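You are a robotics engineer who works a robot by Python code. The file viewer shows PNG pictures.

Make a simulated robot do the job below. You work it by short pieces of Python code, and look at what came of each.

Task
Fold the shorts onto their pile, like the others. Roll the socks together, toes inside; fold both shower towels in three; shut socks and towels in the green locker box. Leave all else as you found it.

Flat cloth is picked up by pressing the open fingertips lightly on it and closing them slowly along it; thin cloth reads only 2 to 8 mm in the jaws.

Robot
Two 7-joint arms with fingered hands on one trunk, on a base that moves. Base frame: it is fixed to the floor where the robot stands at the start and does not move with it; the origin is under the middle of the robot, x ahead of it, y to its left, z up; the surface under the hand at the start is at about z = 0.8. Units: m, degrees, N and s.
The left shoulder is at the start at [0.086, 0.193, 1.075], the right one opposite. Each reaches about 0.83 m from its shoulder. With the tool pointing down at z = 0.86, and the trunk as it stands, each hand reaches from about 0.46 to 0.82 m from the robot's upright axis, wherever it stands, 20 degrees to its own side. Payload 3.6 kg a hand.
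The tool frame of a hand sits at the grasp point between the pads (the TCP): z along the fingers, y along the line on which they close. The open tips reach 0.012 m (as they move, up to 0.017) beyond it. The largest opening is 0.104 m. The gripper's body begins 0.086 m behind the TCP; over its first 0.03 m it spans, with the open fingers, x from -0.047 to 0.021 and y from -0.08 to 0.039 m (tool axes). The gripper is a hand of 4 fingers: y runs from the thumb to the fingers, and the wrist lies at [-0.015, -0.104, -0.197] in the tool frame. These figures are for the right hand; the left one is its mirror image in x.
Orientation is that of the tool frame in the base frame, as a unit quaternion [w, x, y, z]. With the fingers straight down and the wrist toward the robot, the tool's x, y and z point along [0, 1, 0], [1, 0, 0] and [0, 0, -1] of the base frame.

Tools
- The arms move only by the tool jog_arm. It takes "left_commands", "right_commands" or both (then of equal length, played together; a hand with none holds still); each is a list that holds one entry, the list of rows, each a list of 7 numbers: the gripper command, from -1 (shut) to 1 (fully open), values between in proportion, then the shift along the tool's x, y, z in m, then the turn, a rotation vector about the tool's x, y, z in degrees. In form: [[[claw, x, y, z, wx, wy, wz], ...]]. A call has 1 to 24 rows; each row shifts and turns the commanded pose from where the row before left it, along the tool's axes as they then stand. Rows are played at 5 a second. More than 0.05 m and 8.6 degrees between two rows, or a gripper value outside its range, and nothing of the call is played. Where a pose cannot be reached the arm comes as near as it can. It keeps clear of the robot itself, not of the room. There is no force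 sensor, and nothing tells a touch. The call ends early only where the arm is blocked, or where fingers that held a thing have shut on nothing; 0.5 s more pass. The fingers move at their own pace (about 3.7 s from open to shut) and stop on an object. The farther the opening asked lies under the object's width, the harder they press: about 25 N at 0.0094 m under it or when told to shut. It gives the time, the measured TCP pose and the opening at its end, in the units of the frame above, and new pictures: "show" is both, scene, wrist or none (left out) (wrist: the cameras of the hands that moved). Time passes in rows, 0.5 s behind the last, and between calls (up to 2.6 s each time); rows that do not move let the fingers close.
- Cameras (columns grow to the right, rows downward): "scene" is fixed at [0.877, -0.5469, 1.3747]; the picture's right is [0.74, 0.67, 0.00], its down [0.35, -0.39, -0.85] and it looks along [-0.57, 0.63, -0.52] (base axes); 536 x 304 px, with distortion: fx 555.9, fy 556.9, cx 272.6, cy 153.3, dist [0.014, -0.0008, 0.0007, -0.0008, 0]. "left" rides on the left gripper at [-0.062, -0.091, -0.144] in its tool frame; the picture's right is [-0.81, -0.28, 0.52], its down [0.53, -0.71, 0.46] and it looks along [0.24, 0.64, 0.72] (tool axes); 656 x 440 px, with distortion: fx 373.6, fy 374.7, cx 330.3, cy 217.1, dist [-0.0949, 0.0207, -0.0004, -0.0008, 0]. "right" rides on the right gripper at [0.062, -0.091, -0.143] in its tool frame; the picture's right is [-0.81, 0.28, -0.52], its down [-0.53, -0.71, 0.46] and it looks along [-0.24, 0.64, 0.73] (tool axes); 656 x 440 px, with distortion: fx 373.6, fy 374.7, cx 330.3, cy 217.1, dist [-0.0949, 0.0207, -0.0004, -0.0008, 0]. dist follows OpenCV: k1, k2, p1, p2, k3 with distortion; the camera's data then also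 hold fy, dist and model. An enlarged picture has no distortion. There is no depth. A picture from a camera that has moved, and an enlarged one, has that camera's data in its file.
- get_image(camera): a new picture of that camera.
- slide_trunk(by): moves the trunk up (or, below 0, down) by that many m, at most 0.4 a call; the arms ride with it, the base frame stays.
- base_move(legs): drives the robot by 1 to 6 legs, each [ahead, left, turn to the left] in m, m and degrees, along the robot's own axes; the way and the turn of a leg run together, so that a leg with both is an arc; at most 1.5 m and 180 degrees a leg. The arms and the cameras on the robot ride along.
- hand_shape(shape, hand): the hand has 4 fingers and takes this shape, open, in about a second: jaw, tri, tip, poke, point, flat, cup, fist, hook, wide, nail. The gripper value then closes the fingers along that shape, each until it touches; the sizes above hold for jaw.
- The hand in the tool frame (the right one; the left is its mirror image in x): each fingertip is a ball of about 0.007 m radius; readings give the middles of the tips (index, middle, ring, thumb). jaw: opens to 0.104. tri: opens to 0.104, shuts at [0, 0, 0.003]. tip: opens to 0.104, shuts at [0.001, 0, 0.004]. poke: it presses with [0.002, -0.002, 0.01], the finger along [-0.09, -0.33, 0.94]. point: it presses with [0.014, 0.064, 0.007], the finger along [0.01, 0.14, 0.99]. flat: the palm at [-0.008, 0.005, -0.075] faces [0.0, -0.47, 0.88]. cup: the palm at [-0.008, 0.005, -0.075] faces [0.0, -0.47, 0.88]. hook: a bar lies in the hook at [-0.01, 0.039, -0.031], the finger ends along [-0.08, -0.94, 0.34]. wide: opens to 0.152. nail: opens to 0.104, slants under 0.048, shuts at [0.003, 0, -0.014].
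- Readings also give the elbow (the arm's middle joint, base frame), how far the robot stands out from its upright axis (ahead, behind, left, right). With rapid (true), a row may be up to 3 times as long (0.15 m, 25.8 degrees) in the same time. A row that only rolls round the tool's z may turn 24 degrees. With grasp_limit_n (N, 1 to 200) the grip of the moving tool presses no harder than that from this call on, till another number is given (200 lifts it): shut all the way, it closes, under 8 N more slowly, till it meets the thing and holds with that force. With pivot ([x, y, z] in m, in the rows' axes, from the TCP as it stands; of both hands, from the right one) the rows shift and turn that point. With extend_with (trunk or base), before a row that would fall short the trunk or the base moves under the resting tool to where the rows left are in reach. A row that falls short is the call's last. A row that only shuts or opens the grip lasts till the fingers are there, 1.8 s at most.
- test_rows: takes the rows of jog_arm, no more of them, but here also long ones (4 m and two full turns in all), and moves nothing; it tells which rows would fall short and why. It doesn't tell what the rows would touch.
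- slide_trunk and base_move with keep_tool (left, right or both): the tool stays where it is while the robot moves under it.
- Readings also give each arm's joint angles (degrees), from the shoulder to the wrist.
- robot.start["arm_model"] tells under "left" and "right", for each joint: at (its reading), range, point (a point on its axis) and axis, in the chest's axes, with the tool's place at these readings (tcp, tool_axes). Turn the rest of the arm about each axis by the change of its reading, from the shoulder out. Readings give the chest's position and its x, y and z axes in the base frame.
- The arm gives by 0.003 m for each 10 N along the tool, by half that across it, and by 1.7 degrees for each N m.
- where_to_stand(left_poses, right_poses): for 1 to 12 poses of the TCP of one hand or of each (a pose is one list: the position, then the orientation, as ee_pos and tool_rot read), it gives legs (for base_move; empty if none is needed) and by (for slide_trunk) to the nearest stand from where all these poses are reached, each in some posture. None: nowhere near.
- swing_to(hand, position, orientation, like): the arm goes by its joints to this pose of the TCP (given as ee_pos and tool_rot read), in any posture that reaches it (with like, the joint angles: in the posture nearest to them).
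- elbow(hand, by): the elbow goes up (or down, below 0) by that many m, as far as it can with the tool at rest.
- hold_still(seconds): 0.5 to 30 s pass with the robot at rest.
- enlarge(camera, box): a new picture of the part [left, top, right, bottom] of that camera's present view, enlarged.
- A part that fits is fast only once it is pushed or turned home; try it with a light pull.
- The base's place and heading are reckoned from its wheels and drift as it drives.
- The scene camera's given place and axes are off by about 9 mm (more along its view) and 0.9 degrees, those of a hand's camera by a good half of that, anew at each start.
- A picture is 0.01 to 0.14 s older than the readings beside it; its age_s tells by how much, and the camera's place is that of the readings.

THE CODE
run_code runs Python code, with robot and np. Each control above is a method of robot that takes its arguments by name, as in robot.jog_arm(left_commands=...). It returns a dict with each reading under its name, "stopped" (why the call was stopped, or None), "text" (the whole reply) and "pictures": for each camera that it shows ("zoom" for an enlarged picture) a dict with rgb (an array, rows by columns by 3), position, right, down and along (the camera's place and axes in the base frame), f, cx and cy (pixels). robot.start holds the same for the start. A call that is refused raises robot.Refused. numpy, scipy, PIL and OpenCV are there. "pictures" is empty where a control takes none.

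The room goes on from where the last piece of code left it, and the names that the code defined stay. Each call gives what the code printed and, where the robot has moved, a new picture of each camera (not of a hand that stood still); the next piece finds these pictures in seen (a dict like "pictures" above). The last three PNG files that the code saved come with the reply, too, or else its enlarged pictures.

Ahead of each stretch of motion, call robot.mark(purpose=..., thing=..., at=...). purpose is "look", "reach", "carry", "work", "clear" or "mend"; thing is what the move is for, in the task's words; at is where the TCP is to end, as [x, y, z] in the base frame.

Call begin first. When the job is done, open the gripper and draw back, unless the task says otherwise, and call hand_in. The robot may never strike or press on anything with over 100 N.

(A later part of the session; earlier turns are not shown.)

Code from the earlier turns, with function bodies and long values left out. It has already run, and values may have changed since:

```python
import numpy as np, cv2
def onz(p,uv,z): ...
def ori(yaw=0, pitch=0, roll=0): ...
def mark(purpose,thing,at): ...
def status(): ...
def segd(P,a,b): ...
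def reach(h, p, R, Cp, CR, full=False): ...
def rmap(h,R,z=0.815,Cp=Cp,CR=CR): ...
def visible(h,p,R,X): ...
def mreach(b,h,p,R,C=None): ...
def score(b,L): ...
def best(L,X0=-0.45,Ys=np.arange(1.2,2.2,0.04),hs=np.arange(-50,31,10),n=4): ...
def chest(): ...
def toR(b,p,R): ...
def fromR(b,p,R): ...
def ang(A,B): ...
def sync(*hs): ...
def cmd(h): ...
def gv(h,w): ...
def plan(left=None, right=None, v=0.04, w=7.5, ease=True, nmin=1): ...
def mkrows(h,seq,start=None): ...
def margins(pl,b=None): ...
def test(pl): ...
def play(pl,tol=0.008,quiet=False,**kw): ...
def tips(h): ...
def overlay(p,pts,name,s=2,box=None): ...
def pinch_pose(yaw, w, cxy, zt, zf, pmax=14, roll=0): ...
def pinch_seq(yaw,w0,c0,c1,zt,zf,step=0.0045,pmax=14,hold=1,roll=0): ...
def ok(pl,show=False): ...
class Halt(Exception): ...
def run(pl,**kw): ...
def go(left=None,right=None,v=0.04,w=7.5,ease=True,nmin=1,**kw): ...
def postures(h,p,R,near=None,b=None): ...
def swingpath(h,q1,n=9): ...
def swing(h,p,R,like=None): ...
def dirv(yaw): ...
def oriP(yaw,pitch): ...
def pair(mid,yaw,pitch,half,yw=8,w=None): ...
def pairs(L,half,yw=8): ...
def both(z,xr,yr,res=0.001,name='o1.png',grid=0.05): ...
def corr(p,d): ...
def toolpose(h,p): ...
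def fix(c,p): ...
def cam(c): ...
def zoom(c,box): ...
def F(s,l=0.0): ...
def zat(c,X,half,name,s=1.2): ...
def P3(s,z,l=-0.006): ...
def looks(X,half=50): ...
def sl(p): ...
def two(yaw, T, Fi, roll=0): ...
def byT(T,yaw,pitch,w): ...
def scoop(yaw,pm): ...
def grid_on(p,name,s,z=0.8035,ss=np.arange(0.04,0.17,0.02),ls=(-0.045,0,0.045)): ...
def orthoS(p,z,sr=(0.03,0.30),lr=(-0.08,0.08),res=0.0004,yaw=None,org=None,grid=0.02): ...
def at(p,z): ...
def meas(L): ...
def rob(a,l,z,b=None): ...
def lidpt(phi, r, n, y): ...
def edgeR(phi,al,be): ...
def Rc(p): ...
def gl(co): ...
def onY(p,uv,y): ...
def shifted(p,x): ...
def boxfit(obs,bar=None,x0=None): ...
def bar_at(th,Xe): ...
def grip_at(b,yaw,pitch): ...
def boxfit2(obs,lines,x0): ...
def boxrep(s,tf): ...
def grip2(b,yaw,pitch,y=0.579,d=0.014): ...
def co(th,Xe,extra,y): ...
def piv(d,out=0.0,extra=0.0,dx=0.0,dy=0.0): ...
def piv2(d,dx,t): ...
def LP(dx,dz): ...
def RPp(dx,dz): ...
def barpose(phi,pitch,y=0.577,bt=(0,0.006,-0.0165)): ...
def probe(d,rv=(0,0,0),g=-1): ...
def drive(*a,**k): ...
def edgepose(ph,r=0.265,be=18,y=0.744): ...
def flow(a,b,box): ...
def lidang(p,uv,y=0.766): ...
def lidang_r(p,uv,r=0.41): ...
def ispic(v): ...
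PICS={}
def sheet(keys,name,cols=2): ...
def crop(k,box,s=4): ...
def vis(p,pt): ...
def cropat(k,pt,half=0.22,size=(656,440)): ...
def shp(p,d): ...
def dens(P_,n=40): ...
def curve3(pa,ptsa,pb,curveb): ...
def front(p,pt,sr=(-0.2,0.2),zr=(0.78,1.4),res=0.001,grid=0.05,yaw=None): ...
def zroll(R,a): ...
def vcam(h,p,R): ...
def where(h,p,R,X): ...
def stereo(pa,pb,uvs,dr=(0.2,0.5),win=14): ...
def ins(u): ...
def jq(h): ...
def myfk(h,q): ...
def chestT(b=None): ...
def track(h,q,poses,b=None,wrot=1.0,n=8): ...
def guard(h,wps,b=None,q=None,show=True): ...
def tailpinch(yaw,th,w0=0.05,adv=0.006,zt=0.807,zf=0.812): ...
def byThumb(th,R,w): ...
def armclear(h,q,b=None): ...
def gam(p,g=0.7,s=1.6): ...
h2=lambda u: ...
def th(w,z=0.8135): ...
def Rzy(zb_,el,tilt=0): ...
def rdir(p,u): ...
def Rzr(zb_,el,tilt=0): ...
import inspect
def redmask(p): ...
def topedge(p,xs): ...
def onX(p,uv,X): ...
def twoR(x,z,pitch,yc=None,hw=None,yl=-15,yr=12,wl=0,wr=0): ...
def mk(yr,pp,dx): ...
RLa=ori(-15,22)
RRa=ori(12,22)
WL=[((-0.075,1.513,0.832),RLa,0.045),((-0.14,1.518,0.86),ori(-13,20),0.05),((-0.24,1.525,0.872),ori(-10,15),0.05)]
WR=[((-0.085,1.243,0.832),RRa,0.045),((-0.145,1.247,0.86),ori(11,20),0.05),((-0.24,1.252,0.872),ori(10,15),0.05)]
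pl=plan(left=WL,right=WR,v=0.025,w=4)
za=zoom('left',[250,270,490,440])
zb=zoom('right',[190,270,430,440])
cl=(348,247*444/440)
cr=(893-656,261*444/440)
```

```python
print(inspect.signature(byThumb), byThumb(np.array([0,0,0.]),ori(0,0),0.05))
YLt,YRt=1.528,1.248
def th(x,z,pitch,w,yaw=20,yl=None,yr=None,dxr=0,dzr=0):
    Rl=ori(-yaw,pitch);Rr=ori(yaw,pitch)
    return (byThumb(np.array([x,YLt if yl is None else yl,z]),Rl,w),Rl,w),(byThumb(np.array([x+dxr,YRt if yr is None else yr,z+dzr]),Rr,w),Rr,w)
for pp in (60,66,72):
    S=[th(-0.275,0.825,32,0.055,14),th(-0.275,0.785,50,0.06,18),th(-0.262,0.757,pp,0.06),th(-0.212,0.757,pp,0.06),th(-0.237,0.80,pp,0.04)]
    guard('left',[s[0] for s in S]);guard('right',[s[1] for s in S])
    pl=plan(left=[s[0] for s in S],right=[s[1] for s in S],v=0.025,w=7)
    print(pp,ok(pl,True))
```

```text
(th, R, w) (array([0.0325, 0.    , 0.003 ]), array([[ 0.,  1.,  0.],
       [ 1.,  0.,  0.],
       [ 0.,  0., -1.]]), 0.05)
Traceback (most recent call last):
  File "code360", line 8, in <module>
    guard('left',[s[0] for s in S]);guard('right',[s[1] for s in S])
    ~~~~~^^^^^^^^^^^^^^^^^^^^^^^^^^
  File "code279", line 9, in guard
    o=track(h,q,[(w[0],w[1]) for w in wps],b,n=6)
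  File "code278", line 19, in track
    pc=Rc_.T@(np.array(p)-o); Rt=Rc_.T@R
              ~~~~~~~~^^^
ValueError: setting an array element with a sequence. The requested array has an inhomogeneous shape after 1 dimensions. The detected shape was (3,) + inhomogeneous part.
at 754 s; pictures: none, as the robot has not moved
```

```python
def thw(x,z,pitch,w,yaw=20,yl=None,yr=None,dxr=0,dzr=0):
    Rl=ori(-yaw,pitch);Rr=ori(yaw,pitch)
    return byThumb(np.array([x,YLt if yl is None else yl,z]),Rl,w),byThumb(np.array([x+dxr,YRt if yr is None else yr,z+dzr]),Rr,w)
for pp in (60,66,72):
    S=[thw(-0.275,0.825,32,0.055,14),thw(-0.275,0.785,50,0.06,18),thw(-0.262,0.757,pp,0.06),thw(-0.212,0.757,pp,0.06),thw(-0.237,0.80,pp,0.04)]
    guard('left',[s[0] for s in S]);guard('right',[s[1] for s in S])
    pl=plan(left=[s[0] for s in S],right=[s[1] for s in S],v=0.025,w=7)
    print(pp,ok(pl,True))
```

```text
left clear [0.276, 0.261, 0.25, 0.2, 0.227] margin [6, 14, 26, 34, 23] last q [ 78.  66. -88. 121. -70. -52. 128.] [-0.569  1.831  0.967]
right clear [0.277, 0.26, 0.248, 0.194, 0.229] margin [6, 14, 25, 33, 22] last q [ 76.  59. -86. 122. -65. -54. 118.] [-0.55   0.919  0.939]
left 14 rows, margins [8, 6, 6, 7, 9, 14, 22, 27, 32, 34, 33, 30, 26, 23]
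right 14 rows, margins [9, 7, 6, 6, 9, 13, 21, 26, 31, 33, 32, 29, 25, 22]
60 True
left clear [0.276, 0.261, 0.25, 0.2, 0.23] margin [6, 14, 30, 32, 27] last q [ 75.  65. -89. 117. -80. -57. 134.] [-0.568  1.826  0.956]
right clear [0.277, 0.26, 0.252, 0.198, 0.228] margin [6, 14, 29, 37, 26] last q [ 73.  57. -86. 118. -75. -58. 124.] [-0.552  0.924  0.929]
left 15 rows, margins [8, 6, 6, 7, 9, 14, 19, 26, 30, 33, 31, 33, 33, 29, 26]
right 15 rows, margins [9, 7, 6, 7, 9, 13, 19, 25, 30, 34, 34, 35, 32, 28, 25]
66 True
left clear [0.276, 0.261, 0.251, 0.195, 0.228] margin [6, 14, 32, 28, 31] last q [ 73.  62. -89. 113. -87. -63. 139.] [-0.566  1.82   0.945]
right clear [0.277, 0.26, 0.248, 0.199, 0.231] margin [6, 14, 33, 36, 30] last q [ 71.  56. -87. 114. -84. -62. 130.] [-0.552  0.931  0.918]
left 15 rows, margins [8, 6, 6, 7, 11, 15, 21, 28, 31, 29, 27, 28, 29, 31, 30]
right 15 rows, margins [9, 6, 6, 7, 10, 15, 20, 27, 29, 31, 32, 34, 35, 32, 29]
72 True
at 754 s; pictures: scene
```

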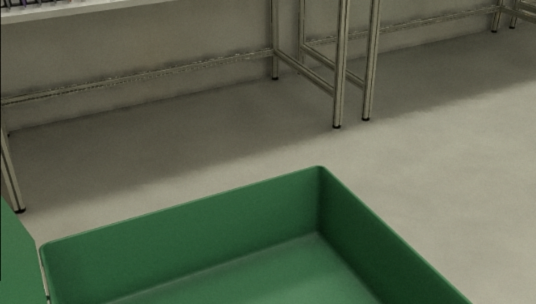

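```python
S=[thw(-0.27,0.822,32,0.055,14),thw(-0.272,0.785,50,0.06,18),thw(-0.26,0.759,68,0.06)]
pl=plan(left=[s[0] for s in S],right=[s[1] for s in S],v=0.022,w=6)
if ok(pl):
    mark('reach','red shower towel',S[-1][1][0]); run(pl)
status(); print(tips('left'),tips('right'))
```

```text
left at [-0.248   1.5237  0.7953] err [ 1.4 -0.5  0.4] mm 0.3 deg, width 0.0581
right at [-0.2506  1.2528  0.795 ] err [-1.2  1.   0.1] mm 0.2 deg, width 0.0577
t 756.8 base [-0.7639  1.3631 -0.2   ] chest [-0.6913  1.3643  1.0872] trunk [-0.305, 0.231]
left [-0.248   1.5237  0.7953] z [ 0.8701 -0.3184 -0.3762] y [ 0.3553 -0.1236  0.9265] w 0.0581 q [70.5, 62.0, -90.3, 112.9, -86.7, -62.6, 137.5] elb [-0.5717  1.8192  0.938 ]
right [-0.2506  1.2528  0.795 ] z [ 0.8716  0.3178 -0.3733] y [0.3518 0.1251 0.9277] w 0.0577 q [69.3, 55.2, -89.3, 114.1, -83.4, -63.0, 128.5] elb [-0.5585  0.9322  0.912 ]
[[-0.2339  1.5122  0.8267]
 [-0.2273  1.5278  0.8285]
 [-0.2253  1.5453  0.8295]
 [-0.2575  1.5277  0.7595]] [[-0.2366  1.2652  0.8263]
 [-0.2301  1.2484  0.8283]
 [-0.2283  1.2309  0.8294]
 [-0.2606  1.2479  0.7592]]
at 757 s; pictures: scene, right, left
```

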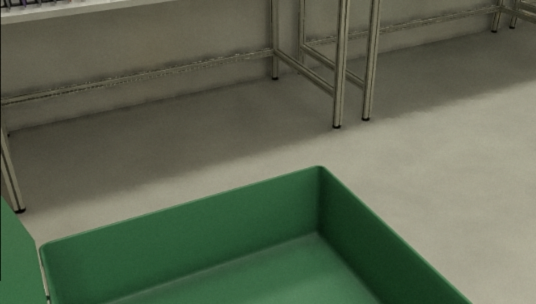

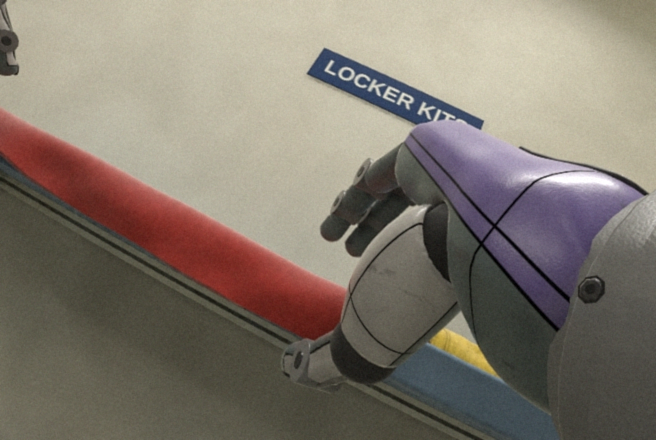

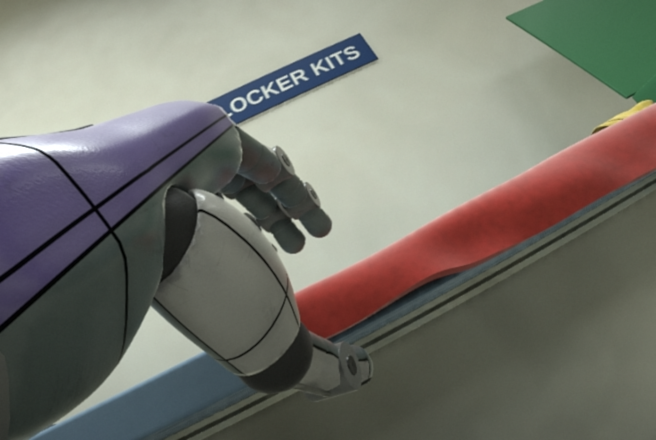

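```python
PICS['l']=cam('left');PICS['r']=cam('right')
zl=zoom('left',[230,270,440,420]); zr_=zoom('right',[220,270,430,420])
sheet([zl,zr_],'a.png')
print(PICS['l']['position'],PICS['r']['position'])
# hem: crossing of the view from above with the level view
mL=redmask(PICS['l_t']); mR=redmask(PICS['r_t'])
def bottom(p,xs):
    m=redmask(p); return [(x,int(np.nonzero(m[:,x])[0][-1])) for x in xs if m[:,x].any()]
a=bottom(PICS['l'],range(335,480,20)); b_=bottom(PICS['l_t'],range(380,600,10))
curve3(PICS['l'],a,PICS['l_t'],b_)
a=bottom(PICS['r'],range(200,320,20)); b_=bottom(PICS['r_t'],range(50,280,10))
curve3(PICS['r'],a,PICS['r_t'],b_)
for u in [(20,430),(200,355)]: print('top edge',np.round(onX(PICS['l'],u,-0.216),3))
for u in [(165,437),(245,393),(400,315)]: print('under edge',np.round(onX(PICS['l'],u,-0.216),3))
for u in [(205,439),(280,402),(400,337)]: print('frame low',np.round(onX(PICS['l'],u,-0.216),3),np.round(onX(PICS['l'],u,-0.18),3))
```

```text
[-0.4227  1.5205  0.7641] [-0.4372  1.2492  0.764 ]
(335, 333) [-0.2255  1.5299  0.7741] 0.0001 [399. 354.]
(355, 323) [-0.2258  1.5185  0.7738] 0.0001 [413. 344.]
(375, 311) [-0.228   1.5067  0.7744] 0.0001 [429. 335.]
(395, 299) [-0.2309  1.4951  0.7748] 0.0001 [446. 327.]
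(415, 288) [-0.2322  1.4839  0.7749] 0.0 [461. 318.]
(435, 279) [-0.2318  1.4726  0.7741] 0.0 [476. 307.]
(455, 272) [-0.2298  1.461   0.7725] 0.0001 [490. 295.]
(475, 265) [-0.2266  1.449   0.7709] 0.0001 [503. 282.]
(200, 283) [-0.2292  1.3154  0.7662] 0.0001 [173. 298.]
(220, 295) [-0.2289  1.3021  0.7658] 0.0001 [189. 310.]
(240, 306) [-0.2292  1.2894  0.7659] 0.0001 [203. 322.]
(260, 316) [-0.2299  1.2772  0.7663] 0.0 [217. 333.]
(280, 326) [-0.2299  1.2653  0.7666] 0.0001 [231. 343.]
(300, 336) [-0.2294  1.2532  0.767 ] 0.0 [246. 353.]
top edge [-0.216  1.714  0.803]
top edge [-0.216  1.602  0.797]
under edge [-0.216  1.635  0.766]
under edge [-0.216  1.587  0.768]
under edge [-0.216  1.495  0.767]
frame low [-0.216  1.615  0.756] [-0.18   1.631  0.755]
frame low [-0.216  1.572  0.756] [-0.18   1.58   0.755]
frame low [-0.216  1.501  0.757] [-0.18   1.497  0.756]
at 757 s; pictures: a.png
```

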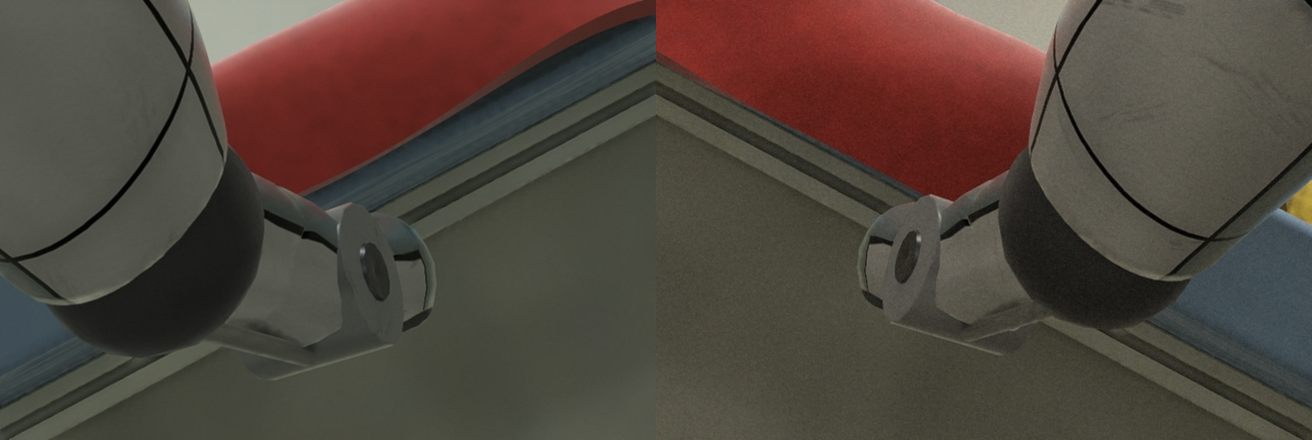

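```python
def th2(xl,zl_,xr,zr2,pitch,w,yaw=20): return thw(xl,zl_,pitch,w,yaw,dxr=xr-xl,dzr=zr2-zl_)
S=[th2(-0.24,0.759,-0.24,0.754,78,0.06),th2(-0.209,0.760,-0.211,0.754,86,0.06),th2(-0.209,0.768,-0.211,0.766,86,0.06),th2(-0.222,0.771,-0.224,0.769,86,0.06),
   th2(-0.228,0.780,-0.233,0.779,84,0.055),th2(-0.232,0.792,-0.239,0.791,80,0.045),th2(-0.233,0.80,-0.241,0.80,76,0.035)]
guard('left',[s[0] for s in S]);guard('right',[s[1] for s in S])
pl=plan(left=[s[0] for s in S],right=[s[1] for s in S],v=0.007,w=3.5)
print(ok(pl,True))
```

```text
left clear [0.223, 0.187, 0.191, 0.203, 0.212, 0.219, 0.224] margin [27, 19, 20, 22, 24, 27, 30] last q [ 72.  60. -89. 109. -92. -66. 142.] [-0.563  1.813  0.934]
right clear [0.227, 0.191, 0.197, 0.21, 0.22, 0.228, 0.233] margin [33, 25, 27, 28, 31, 35, 33] last q [ 70.  54. -88. 111. -90. -66. 133.] [-0.552  0.935  0.911]
left 17 rows, margins [32, 30, 28, 26, 24, 22, 21, 20, 21, 22, 23, 24, 25, 26, 28, 29, 30]
right 17 rows, margins [31, 30, 28, 28, 27, 24, 22, 21, 25, 25, 24, 24, 28, 29, 31, 33, 32]
True
at 757 s; pictures: scene
```

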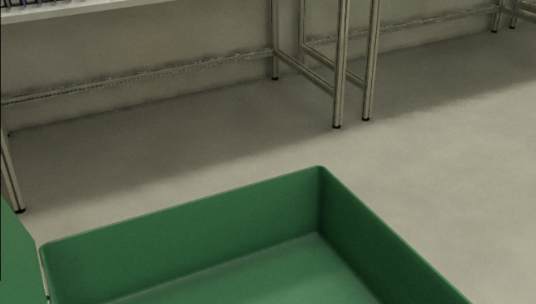

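```python
pl=plan(left=[s[0] for s in S[:3]],right=[s[1] for s in S[:3]],v=0.008,w=3.5)
mark('reach','red shower towel',S[2][1][0]); run(pl)
print(tips('left')[3],tips('right')[3])
zl=zoom('left',[230,230,470,420]); zr_=zoom('right',[190,230,430,420])
sheet([zl,zr_],'a.png')
```

```text
left at [-0.2076  1.5284  0.8057] err [1.7 0.2 0.1] mm 0.1 deg, width 0.0605
right at [-0.2122  1.2491  0.8037] err [-0.8  1.2  0.1] mm 0.4 deg, width 0.0589
[-0.2075  1.5276  0.7664] [-0.2128  1.2497  0.7644]
at 759 s; pictures: scene, right, left, a.png
```

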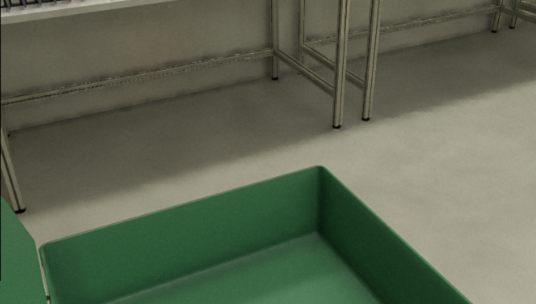

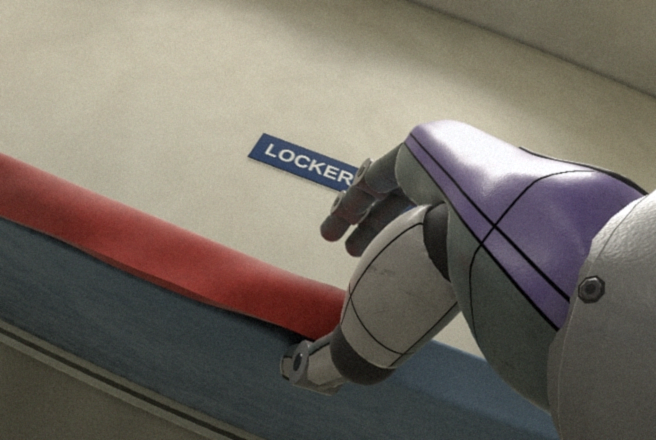

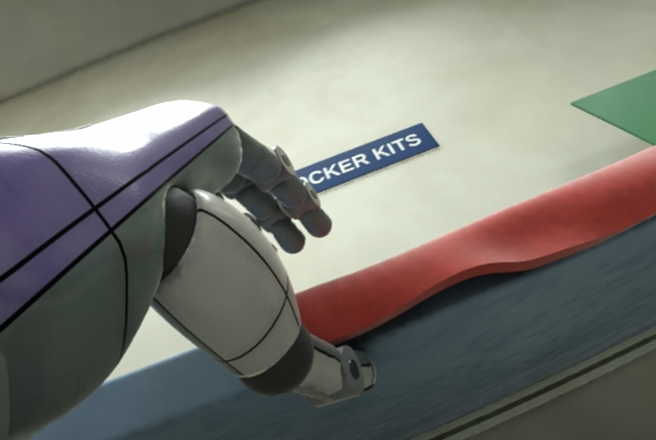

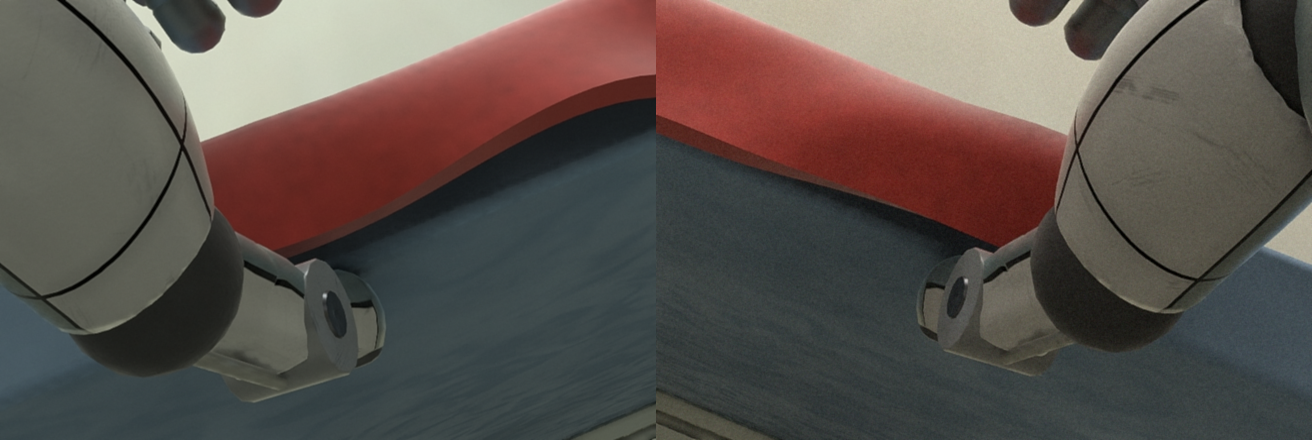

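```python
S2=[th2(-0.213,0.7705,-0.213,0.769,86,0.06),th2(-0.223,0.774,-0.223,0.772,86,0.06),th2(-0.228,0.782,-0.231,0.781,85,0.055),th2(-0.232,0.792,-0.238,0.791,82,0.045),th2(-0.234,0.80,-0.241,0.80,78,0.035)]
pl=plan(left=[s[0] for s in S2],right=[s[1] for s in S2],v=0.005,w=3.5)
mark('reach','red shower towel',S2[-1][1][0]); run(pl)
print(tips('left')[3],tips('right')[3])
zl=zoom('left',[230,200,470,390]); zr_=zoom('right',[190,200,430,390])
sheet([zl,zr_],'a.png')
```

```text
left at [-0.2305  1.5272  0.8251] err [ 1.4 -0.1  0. ] mm 0.2 deg, width 0.0347
right at [-0.2399  1.2497  0.825 ] err [-1.   0.9 -0.1] mm 0.1 deg, width 0.0355
[-0.2336  1.5278  0.8007] [-0.2423  1.2497  0.8005]
at 762 s; pictures: scene, right, left, a.png
```

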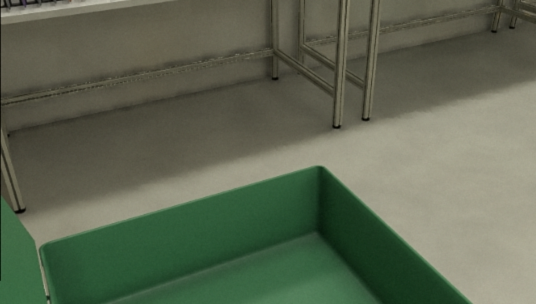

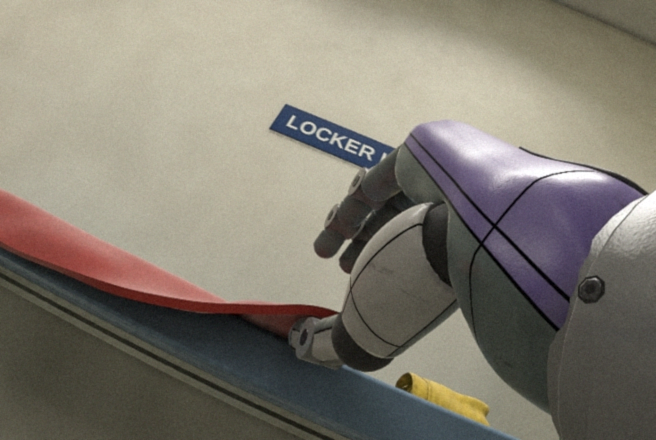

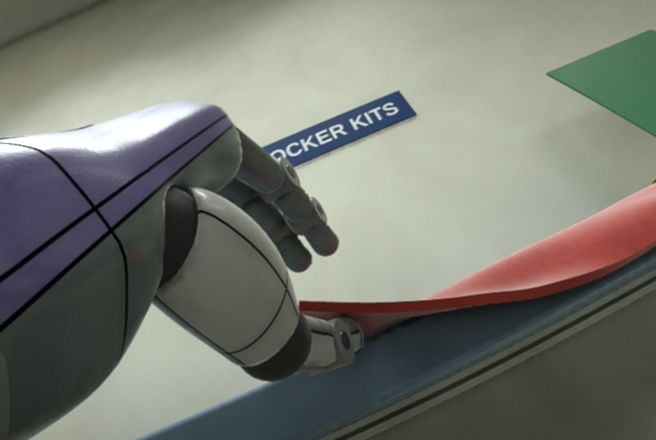

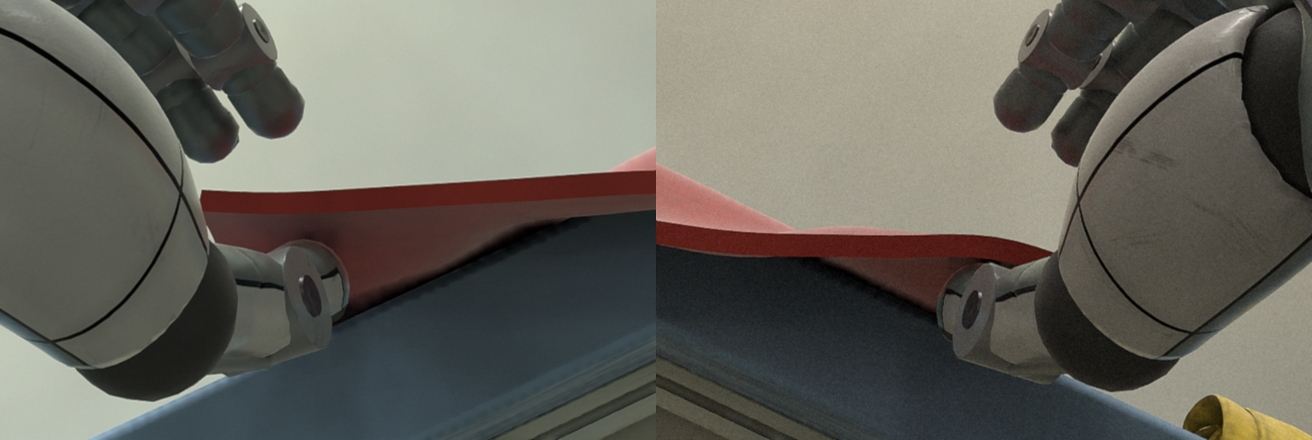

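```python
S3=[th2(-0.233,0.802,-0.239,0.802,76,0.004),th2(-0.233,0.803,-0.239,0.803,75,0.0)]
pl=plan(left=[s[0] for s in S3],right=[s[1] for s in S3],v=0.005,w=3.5,nmin=8,ease=False)
mark('reach','red shower towel',S3[-1][1][0]); run(pl,grasp_limit_n=15)
print(tips('left'),tips('right'))
zl=zoom('left',[230,200,470,390]); zr_=zoom('right',[190,200,430,390])
sheet([zl,zr_],'a.png')
```

```text
left at [-0.2324  1.528   0.8114] err [ 1.5 -0.4  0.4] mm 0.1 deg, width 0.0
right at [-0.2406  1.2489  0.8111] err [-0.7  1.3  0.1] mm 0.1 deg, width 0.0
[[-0.2293  1.52    0.8163]
 [-0.2236  1.5364  0.8143]
 [-0.2214  1.5544  0.8135]
 [-0.2313  1.528   0.8012]] [[-0.2377  1.2569  0.8137]
 [-0.2314  1.2405  0.8129]
 [-0.2302  1.2227  0.8117]
 [-0.2394  1.2485  0.7991]]
at 764 s; pictures: scene, right, left, a.png
```

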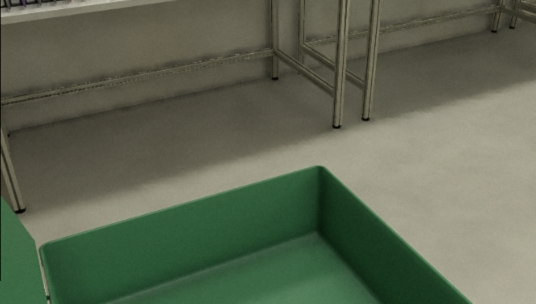

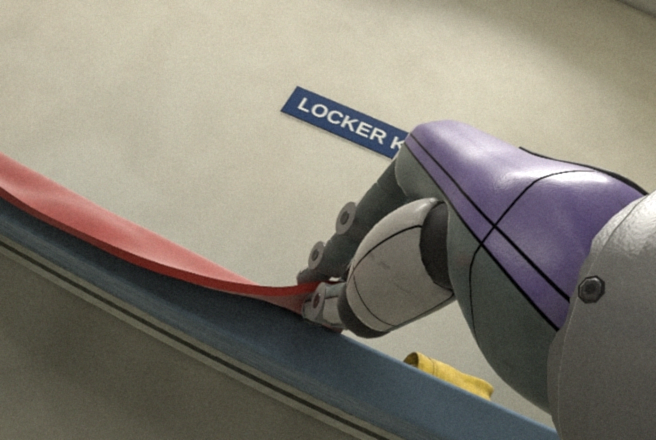

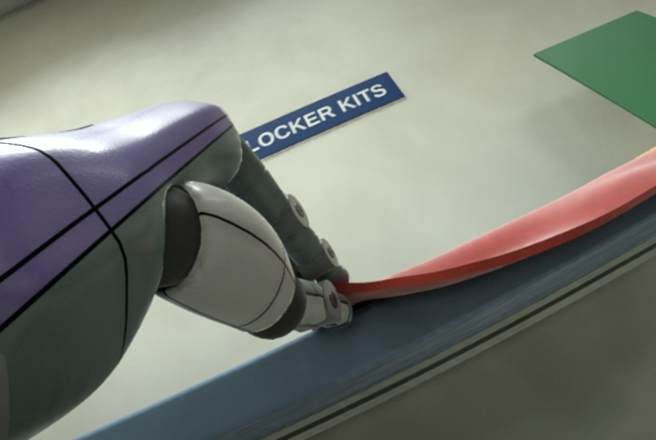

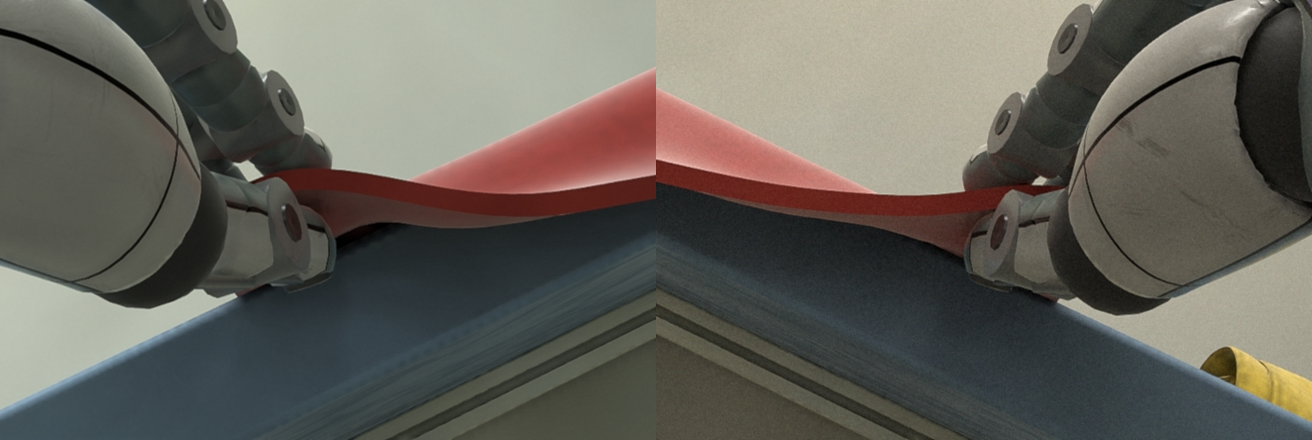

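```python
def tw2(xl,xr,z,pitch,yaw,w=0,yl=1.527,yr=1.249):
    return (np.array([xl,yl,z]),ori(-yaw,pitch),w),(np.array([xr,yr,z]),ori(yaw,pitch),w)
S=[tw2(-0.226,-0.233,0.835,62,19),tw2(-0.21,-0.215,0.865,40,17),tw2(-0.19,-0.19,0.89,15,14),tw2(-0.175,-0.172,0.902,0,12)]
guard('left',[s[0] for s in S]);guard('right',[s[1] for s in S])
pl=plan(left=[s[0] for s in S],right=[s[1] for s in S],v=0.015,w=6)
print(ok(pl,True))
b=np.array([-0.60,1.365,0.])
E=[tw2(-0.011,-0.008,0.902,0,12),tw2(0.03,0.036,0.875,-12,12),tw2(0.062,0.07,0.838,-24,12)]
for i,h in enumerate(('left','right')):
    c,q=guard(h,[s[i] for s in S],show=False); guard(h,[e[i] for e in E],b,q)
```

```text
left clear [0.228, 0.247, 0.282, 0.304] margin [23, 13, 22, 36] last q [127.  52. -90. 108.  66. -66.  49.] [-0.46   1.785  1.088]
right clear [0.236, 0.253, 0.283, 0.306] margin [21, 11, 22, 38] last q [122.  44. -83. 106.  61. -72.  53.] [-0.432  0.974  1.072]
left 14 rows, margins [32, 26, 21, 17, 15, 13, 12, 13, 15, 18, 22, 27, 33, 36]
right 14 rows, margins [30, 24, 19, 15, 13, 11, 11, 12, 14, 18, 22, 27, 34, 37]
True
left clear [0.29, 0.284, 0.261] margin [36, 44, 39] last q [123.  24. -91.  54.  86. -76.  18.] [-0.215  1.66   1.07 ]
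right clear [0.277, 0.269, 0.255] margin [37, 41, 37] last q [120.  17. -85.  48.  80. -78.  19.] [-0.204  1.109  1.059]
at 765 s; pictures: scene
```

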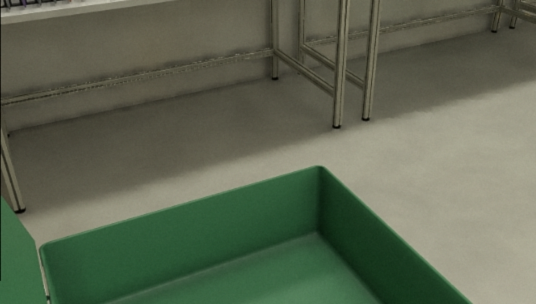

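```python
mark('work','red shower towel',S[-1][1][0]); run(pl,grasp_limit_n=15)
status()
```

```text
left at [-0.174   1.527   0.9023] err [ 1.  -0.   0.3] mm 0.2 deg, width 0.0
right at [-0.1724  1.2497  0.902 ] err [-0.4  0.7  0. ] mm 0.4 deg, width 0.0
t 767.8 base [-0.7639  1.363  -0.2   ] chest [-0.6912  1.3643  1.0868] trunk [-0.305, 0.231]
left [-0.174   1.527   0.9023] z [ 0.0001 -0.002  -1.    ] y [ 0.9776 -0.2106  0.0006] w 0.0 q [128.4, 52.1, -91.3, 107.5, 66.1, -65.2, 49.3] elb [-0.4603  1.7852  1.091 ]
right [-0.1724  1.2497  0.902 ] z [-0.0016  0.0058 -1.    ] y [ 0.9787  0.2054 -0.0004] w 0.0 q [123.1, 44.6, -84.6, 106.5, 61.8, -71.2, 53.8] elb [-0.4328  0.9726  1.075 ]
at 768 s; pictures: scene, right, left
```

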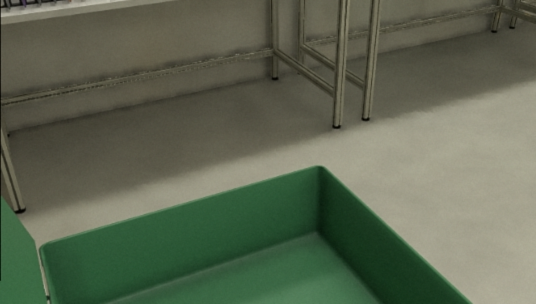

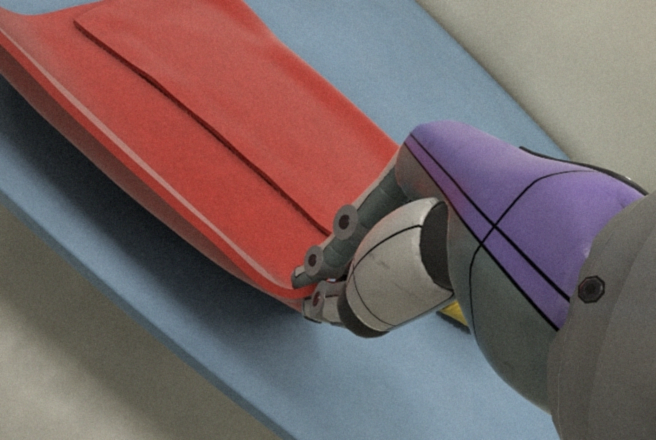

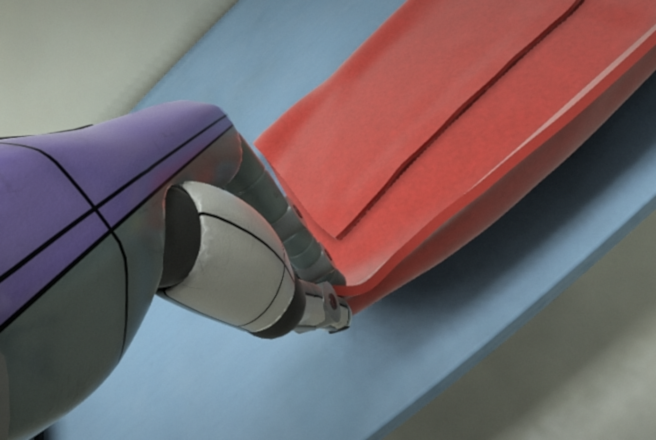

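```python
PICS['l']=cam('left');PICS['r']=cam('right')
PICS['l_u']=PICS['l'];PICS['r_u']=PICS['r']
a=topedge(PICS['l'],range(262,410,20)); b_=topedge(PICS['l_t'],range(282,460,6))
curve3(PICS['l'],a,PICS['l_t'],b_)
a=topedge(PICS['r'],range(250,400,20)); b_=topedge(PICS['r_t'],range(206,385,6))
curve3(PICS['r'],a,PICS['r_t'],b_)
for u in [(340,237),(420,152),(500,76),(580,3)]: print('flap edge',np.round(onz(PICS['l'],u,0.811),4))
for u in [(77,22),(160,85),(250,162),(328,232)]: print('flap edge',np.round(onz(PICS['r'],u,0.811),4))
mark('work','red shower towel',(-0.008,1.249,0.902))
r=drive((-0.60,1.363,-0.2))
status()
```

```text
(262, 134) [0.0966 1.5235 0.82  ] 0.0005 [282. 143.]
(282, 115) [0.1009 1.493  0.8172] 0.0002 [300. 129.]
(302, 99) [0.1069 1.464  0.8107] 0.0 [319. 117.]
(322, 85) [0.1038 1.4365 0.8079] 0.0 [337. 106.]
(342, 66) [0.0954 1.4072 0.8132] 0.0001 [354.  90.]
(362, 45) [0.0982 1.3748 0.8136] 0.0 [373.  73.]
(382, 25) [0.0979 1.3441 0.8151] 0.0001 [391.  57.]
(402, 6) [0.0954 1.3149 0.8171] 0.0 [409.  41.]
(250, 9) [0.1039 1.477  0.812 ] 0.0001 [246.  44.]
(270, 32) [0.1043 1.4433 0.8069] 0.0001 [264.  63.]
(290, 51) [0.0976 1.4093 0.8105] 0.0001 [283.  77.]
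(310, 67) [0.0956 1.3794 0.8142] 0.0 [301.  89.]
(330, 84) [0.0983 1.3499 0.814 ] 0.0001 [319. 103.]
(350, 102) [0.0969 1.3191 0.8155] 0.0001 [338. 118.]
(370, 120) [0.0962 1.2882 0.8166] 0.0001 [356. 132.]
(390, 139) [0.0961 1.2567 0.8166] 0.0001 [374. 147.]
flap edge [-0.0841  1.5223  0.811 ]
flap edge [-0.0742  1.4289  0.811 ]
flap edge [-0.0718  1.34    0.811 ]
flap edge [-0.072   1.2513  0.811 ]
flap edge [-0.0813  1.5224  0.811 ]
flap edge [-0.0715  1.4384  0.811 ]
flap edge [-0.068   1.3398  0.811 ]
flap edge [-0.0678  1.2504  0.811 ]
legs [[0.164, 0.001, -0.0]] base [-0.598   1.3657 -0.2   ]
t 769.8 base [-0.598   1.3657 -0.2   ] chest [-0.5283  1.3641  1.0868] trunk [-0.305, 0.231]
left [-0.011   1.5262  0.9018] z [ 0.0021 -0.0019 -1.    ] y [ 0.9776 -0.2106  0.0025] w 0.0 q [128.3, 52.1, -91.3, 107.6, 65.9, -65.1, 49.4] elb [-0.2974  1.7849  1.091 ]
right [-0.0097  1.2492  0.9017] z [ 0.0028  0.0049 -1.    ] y [0.9787 0.2054 0.0037] w 0.0 q [123.0, 44.6, -84.6, 106.7, 61.6, -71.1, 53.9] elb [-0.2708  0.972   1.075 ]
at 770 s; pictures: scene, right, left
```

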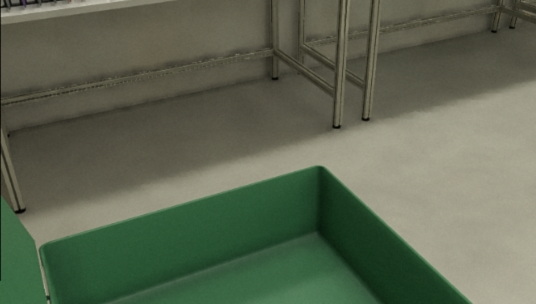

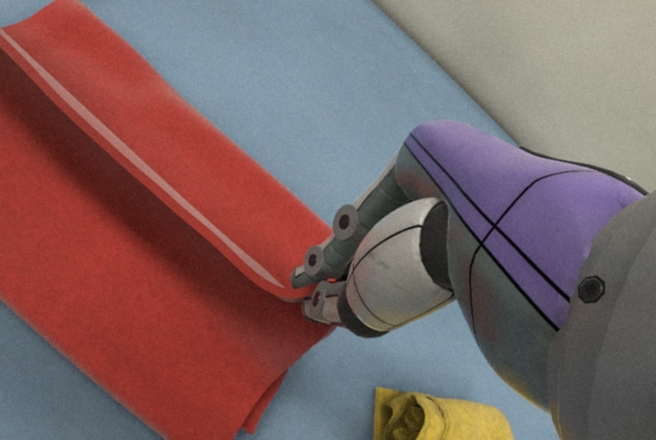

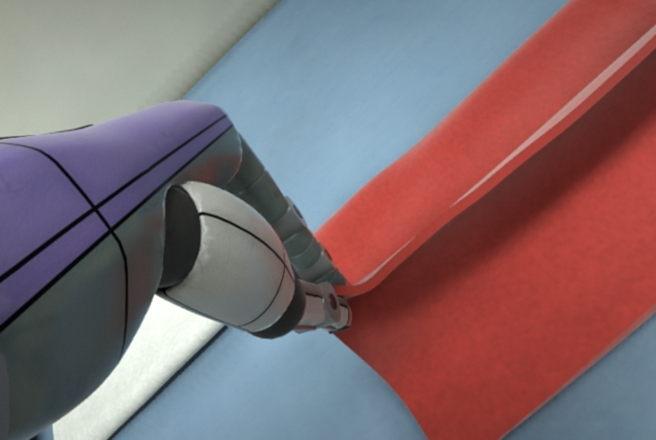

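```python
PICS['l']=cam('left');PICS['r']=cam('right')
for u in [(505,438),(580,375),(654,310)]: print('crease2',np.round(onz(PICS['l'],u,0.81),4))
for u in [(2,300),(80,365),(160,438)]: print('crease2',np.round(onz(PICS['r'],u,0.81),4))
for u in [(427,438),(405,400)]: print('L side',np.round(onz(PICS['l'],u,0.82),4))
for u in [(235,438),(255,432),(285,375)]: print('R side',np.round(onz(PICS['r'],u,0.812),4))
seen=dict(left=PICS['l'],right=PICS['r'])
both(0.812,(-0.2,0.2),(1.1,1.7),0.001,'b.png',0.05)
```

```text
crease2 [-0.0958  1.5136  0.81  ]
crease2 [-0.0947  1.4637  0.81  ]
crease2 [-0.0939  1.4147  0.81  ]
crease2 [-0.0939  1.3699  0.81  ]
crease2 [-0.0934  1.3162  0.81  ]
crease2 [-0.0966  1.2576  0.81  ]
L side [-0.0748  1.546   0.82  ]
L side [-0.0521  1.5451  0.82  ]
R side [-0.0738  1.2225  0.812 ]
R side [-0.0644  1.214   0.812 ]
R side [-0.0253  1.2167  0.812 ]
at 770 s; pictures: b.png
```

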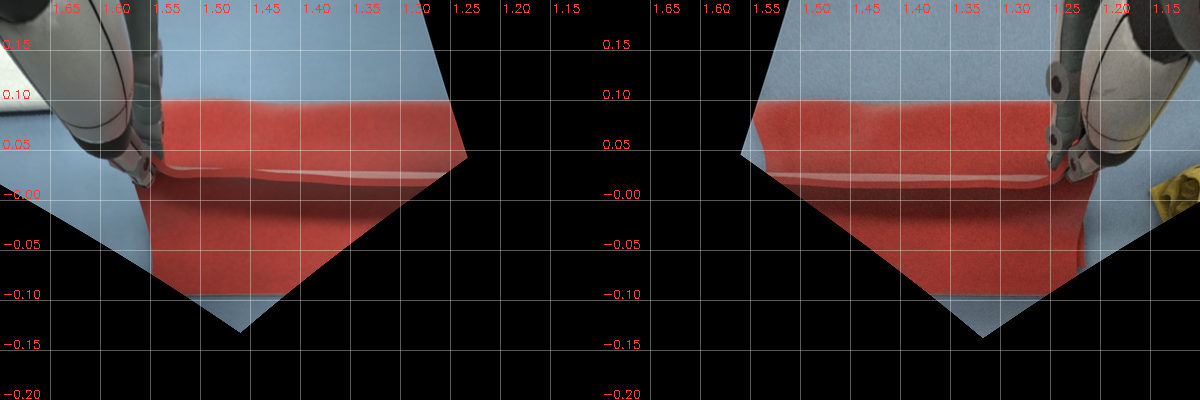

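```python
E=[tw2(0.02,0.023,0.888,-8,12,yl=1.525,yr=1.247),tw2(0.046,0.051,0.862,-17,12,yl=1.524,yr=1.246),tw2(0.064,0.070,0.837,-24,12,yl=1.524,yr=1.246)]
pl=plan(left=[s[0] for s in E],right=[s[1] for s in E],v=0.014,w=5)
if ok(pl):
    mark('work','red shower towel',E[-1][1][0]); run(pl,grasp_limit_n=15)
PICS['l']=cam('left');PICS['r']=cam('right')
seen=dict(left=PICS['l'],right=PICS['r'])
both(0.815,(-0.2,0.2),(1.1,1.7),0.001,'b.png',0.05)
```

```text
left at [0.0637 1.5235 0.8371] err [-0.3 -0.5  0.1] mm 0.3 deg, width 0.0
right at [0.07   1.2462 0.8371] err [-0.   0.2  0.1] mm 0.4 deg, width 0.0
at 772 s; pictures: scene, right, left, b.png
```

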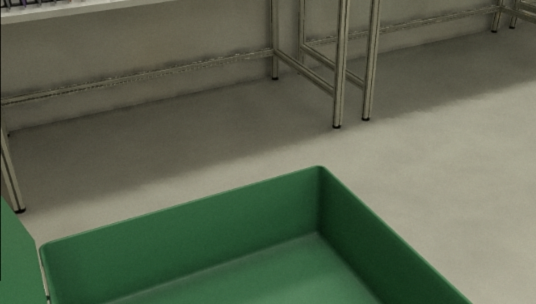

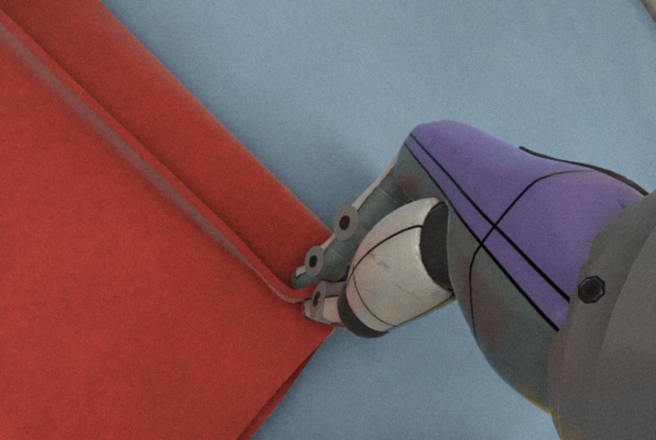

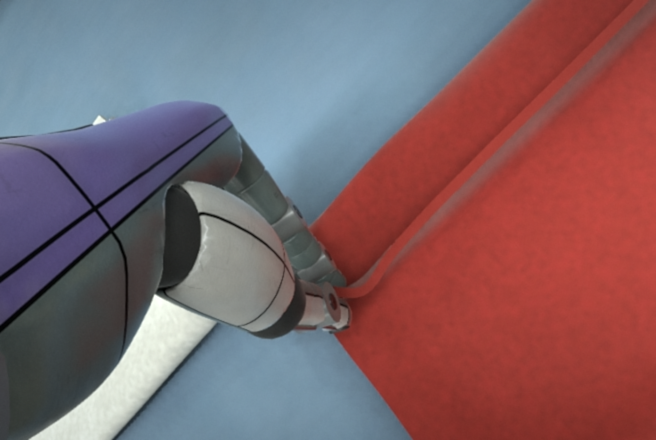

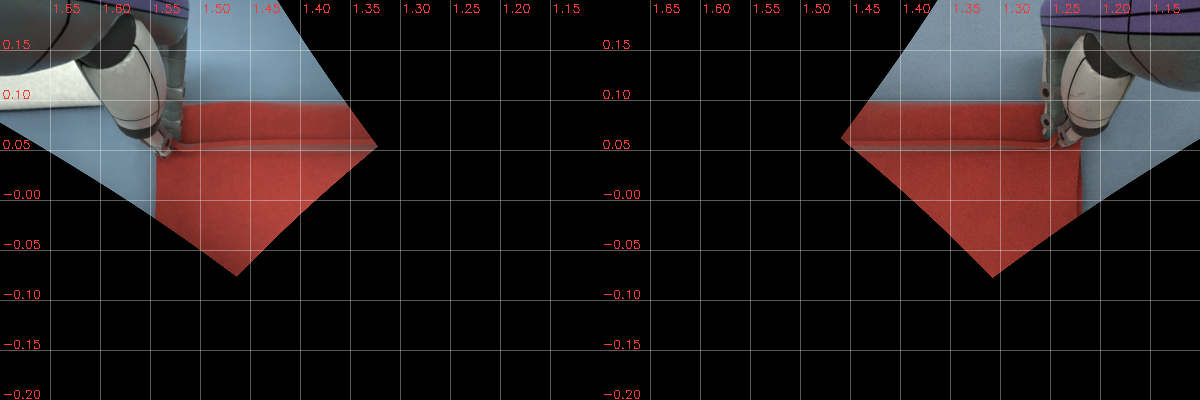

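```python
print(tips('left')[3],tips('right')[3])
YLt,YRt=1.525,1.245
S=[th2(0.060,0.837,0.066,0.837,-18,0.012,12),th2(0.069,0.8335,0.075,0.8335,-10,0.03,12),th2(0.080,0.832,0.086,0.832,-8,0.04,12)]
pl=plan(left=[s[0] for s in S],right=[s[1] for s in S],v=0.006,w=3,nmin=8,ease=False)
if ok(pl):
    mark('clear','red shower towel',S[-1][1][0]); run(pl)
    YLt,YRt=1.475,1.295
    S=[thw(0.08,0.852,-10,0.048,12,yl=1.52,yr=1.25,dxr=0.005),thw(0.055,0.868,-13,0.06,10)]
    pl=plan(left=[s[0] for s in S],right=[s[1] for s in S],v=0.018,w=4)
    if ok(pl):
        mark('reach','red shower towel',S[-1][1][0]); run(pl)
PICS['l']=cam('left');PICS['r']=cam('right')
seen=dict(left=PICS['l'],right=PICS['r'])
both(0.818,(-0.2,0.2),(1.1,1.7),0.001,'b.png',0.05)
```

```text
[0.0513 1.5282 0.8376] [0.0604 1.243  0.837 ]
left at [0.1057 1.5196 0.8313] err [-1.3  0.4  0.2] mm 0.0 deg, width 0.0382
right at [0.1117 1.2503 0.8314] err [-1.3 -0.4  0.3] mm 0.1 deg, width 0.0371
left at [0.0907 1.4687 0.8631] err [-0.9  0.2  0.6] mm 0.2 deg, width 0.0589
right at [0.0905 1.301  0.863 ] err [-1.2 -0.5  0.5] mm 0.2 deg, width 0.0593
at 777 s; pictures: scene, right, left, b.png
```

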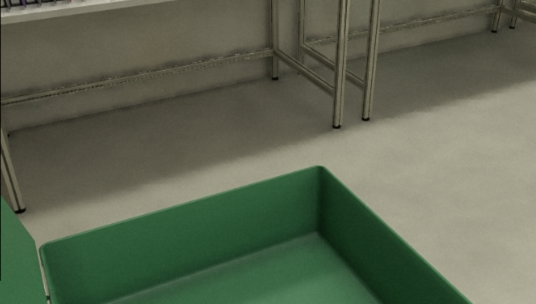

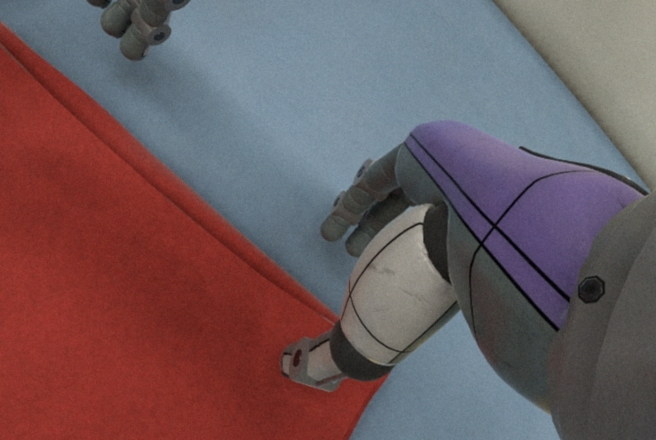

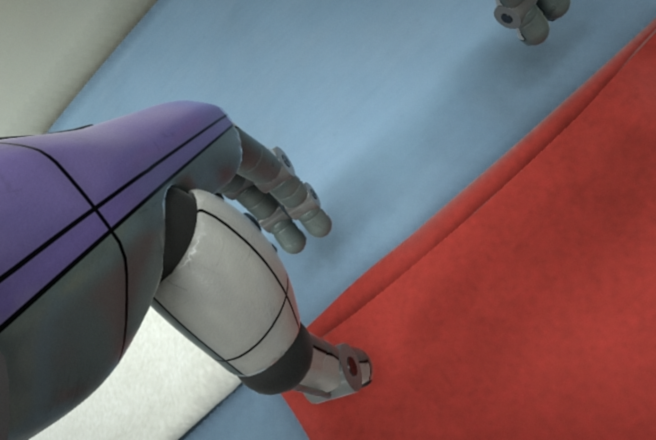

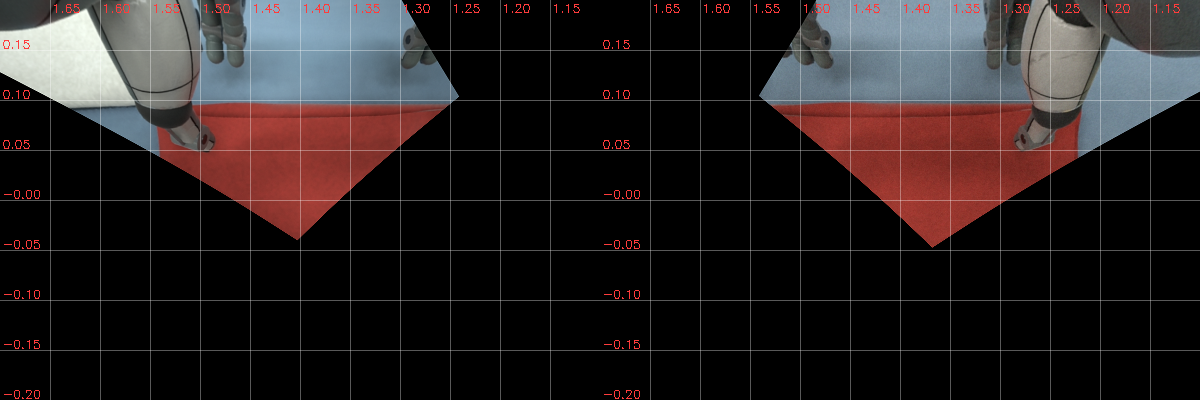

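```python
def byFing(F,R,w): return (np.array(F,float)-R@np.array([0,0.007+w/2,0.004]),R,w)
def fg(x,z,pitch,w,yl,yr,yaw=5,dxr=0,wc=None):
    a=byFing([x,yl,z],ori(-yaw,pitch),w); b=byFing([x+dxr,yr,z],ori(yaw,pitch),w)
    if wc is not None: a=(a[0],a[1],wc); b=(b[0],b[1],wc)
    return a,b
yl,yr=1.383+0.107,1.383-0.107
SA=[fg(0.12,0.828,-15,0.052,yl,yr),fg(0.117,0.808,-16,0.05,yl,yr)]
SB=[fg(0.106,0.8078,-20,0.04,yl,yr),fg(0.095,0.8078,-24,0.03,yl,yr),fg(0.086,0.8095,-27,0.02,yl,yr)]
SC=[fg(0.081,0.814,-27,0.012,yl,yr,wc=0)]
for s in SA+SB+SC: print(np.round(s[0][0],4),np.round(s[0][0]+s[0][1]@np.array([0,-0.008-max(s[0][2],0.012)/2,0.003]),4))
for i,h in enumerate(('left','right')): guard(h,[s[i] for s in SA+SB+SC])
pl=plan(left=[s[0] for s in SA+SB+SC],right=[s[1] for s in SA+SB+SC],v=0.01,w=3); print(ok(pl,True))
```

```text
[0.0893 1.4927 0.8404] [0.0558 1.4956 0.8463]
[0.0875 1.4926 0.8207] [0.055  1.4954 0.8269]
[0.0821 1.4921 0.8208] [0.0549 1.4945 0.8276]
[0.0766 1.4916 0.8204] [0.0545 1.4935 0.827 ]
[0.0727 1.4912 0.8208] [0.0554 1.4927 0.8263]
[0.0713 1.4909 0.8235] [0.0575 1.4921 0.8271]
left clear [0.255, 0.236, 0.236, 0.24, 0.24, 0.24] margin [46, 45, 43, 40, 37, 37] last q [121.  14. -91.  40.  86. -78.  21.] [-0.202  1.606  1.061]
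right clear [0.255, 0.232, 0.244, 0.241, 0.241, 0.251] margin [41, 40, 37, 34, 31, 32] last q [120.   9. -84.  36.  80. -80.  23.] [-0.2    1.153  1.054]
left 16 rows, margins [44, 45, 44, 45, 45, 45, 44, 42, 41, 39, 38, 36, 37, 37, 37, 37]
right 16 rows, margins [38, 40, 40, 40, 40, 40, 38, 37, 35, 34, 32, 31, 31, 31, 31, 31]
True
at 777 s; pictures: scene
```

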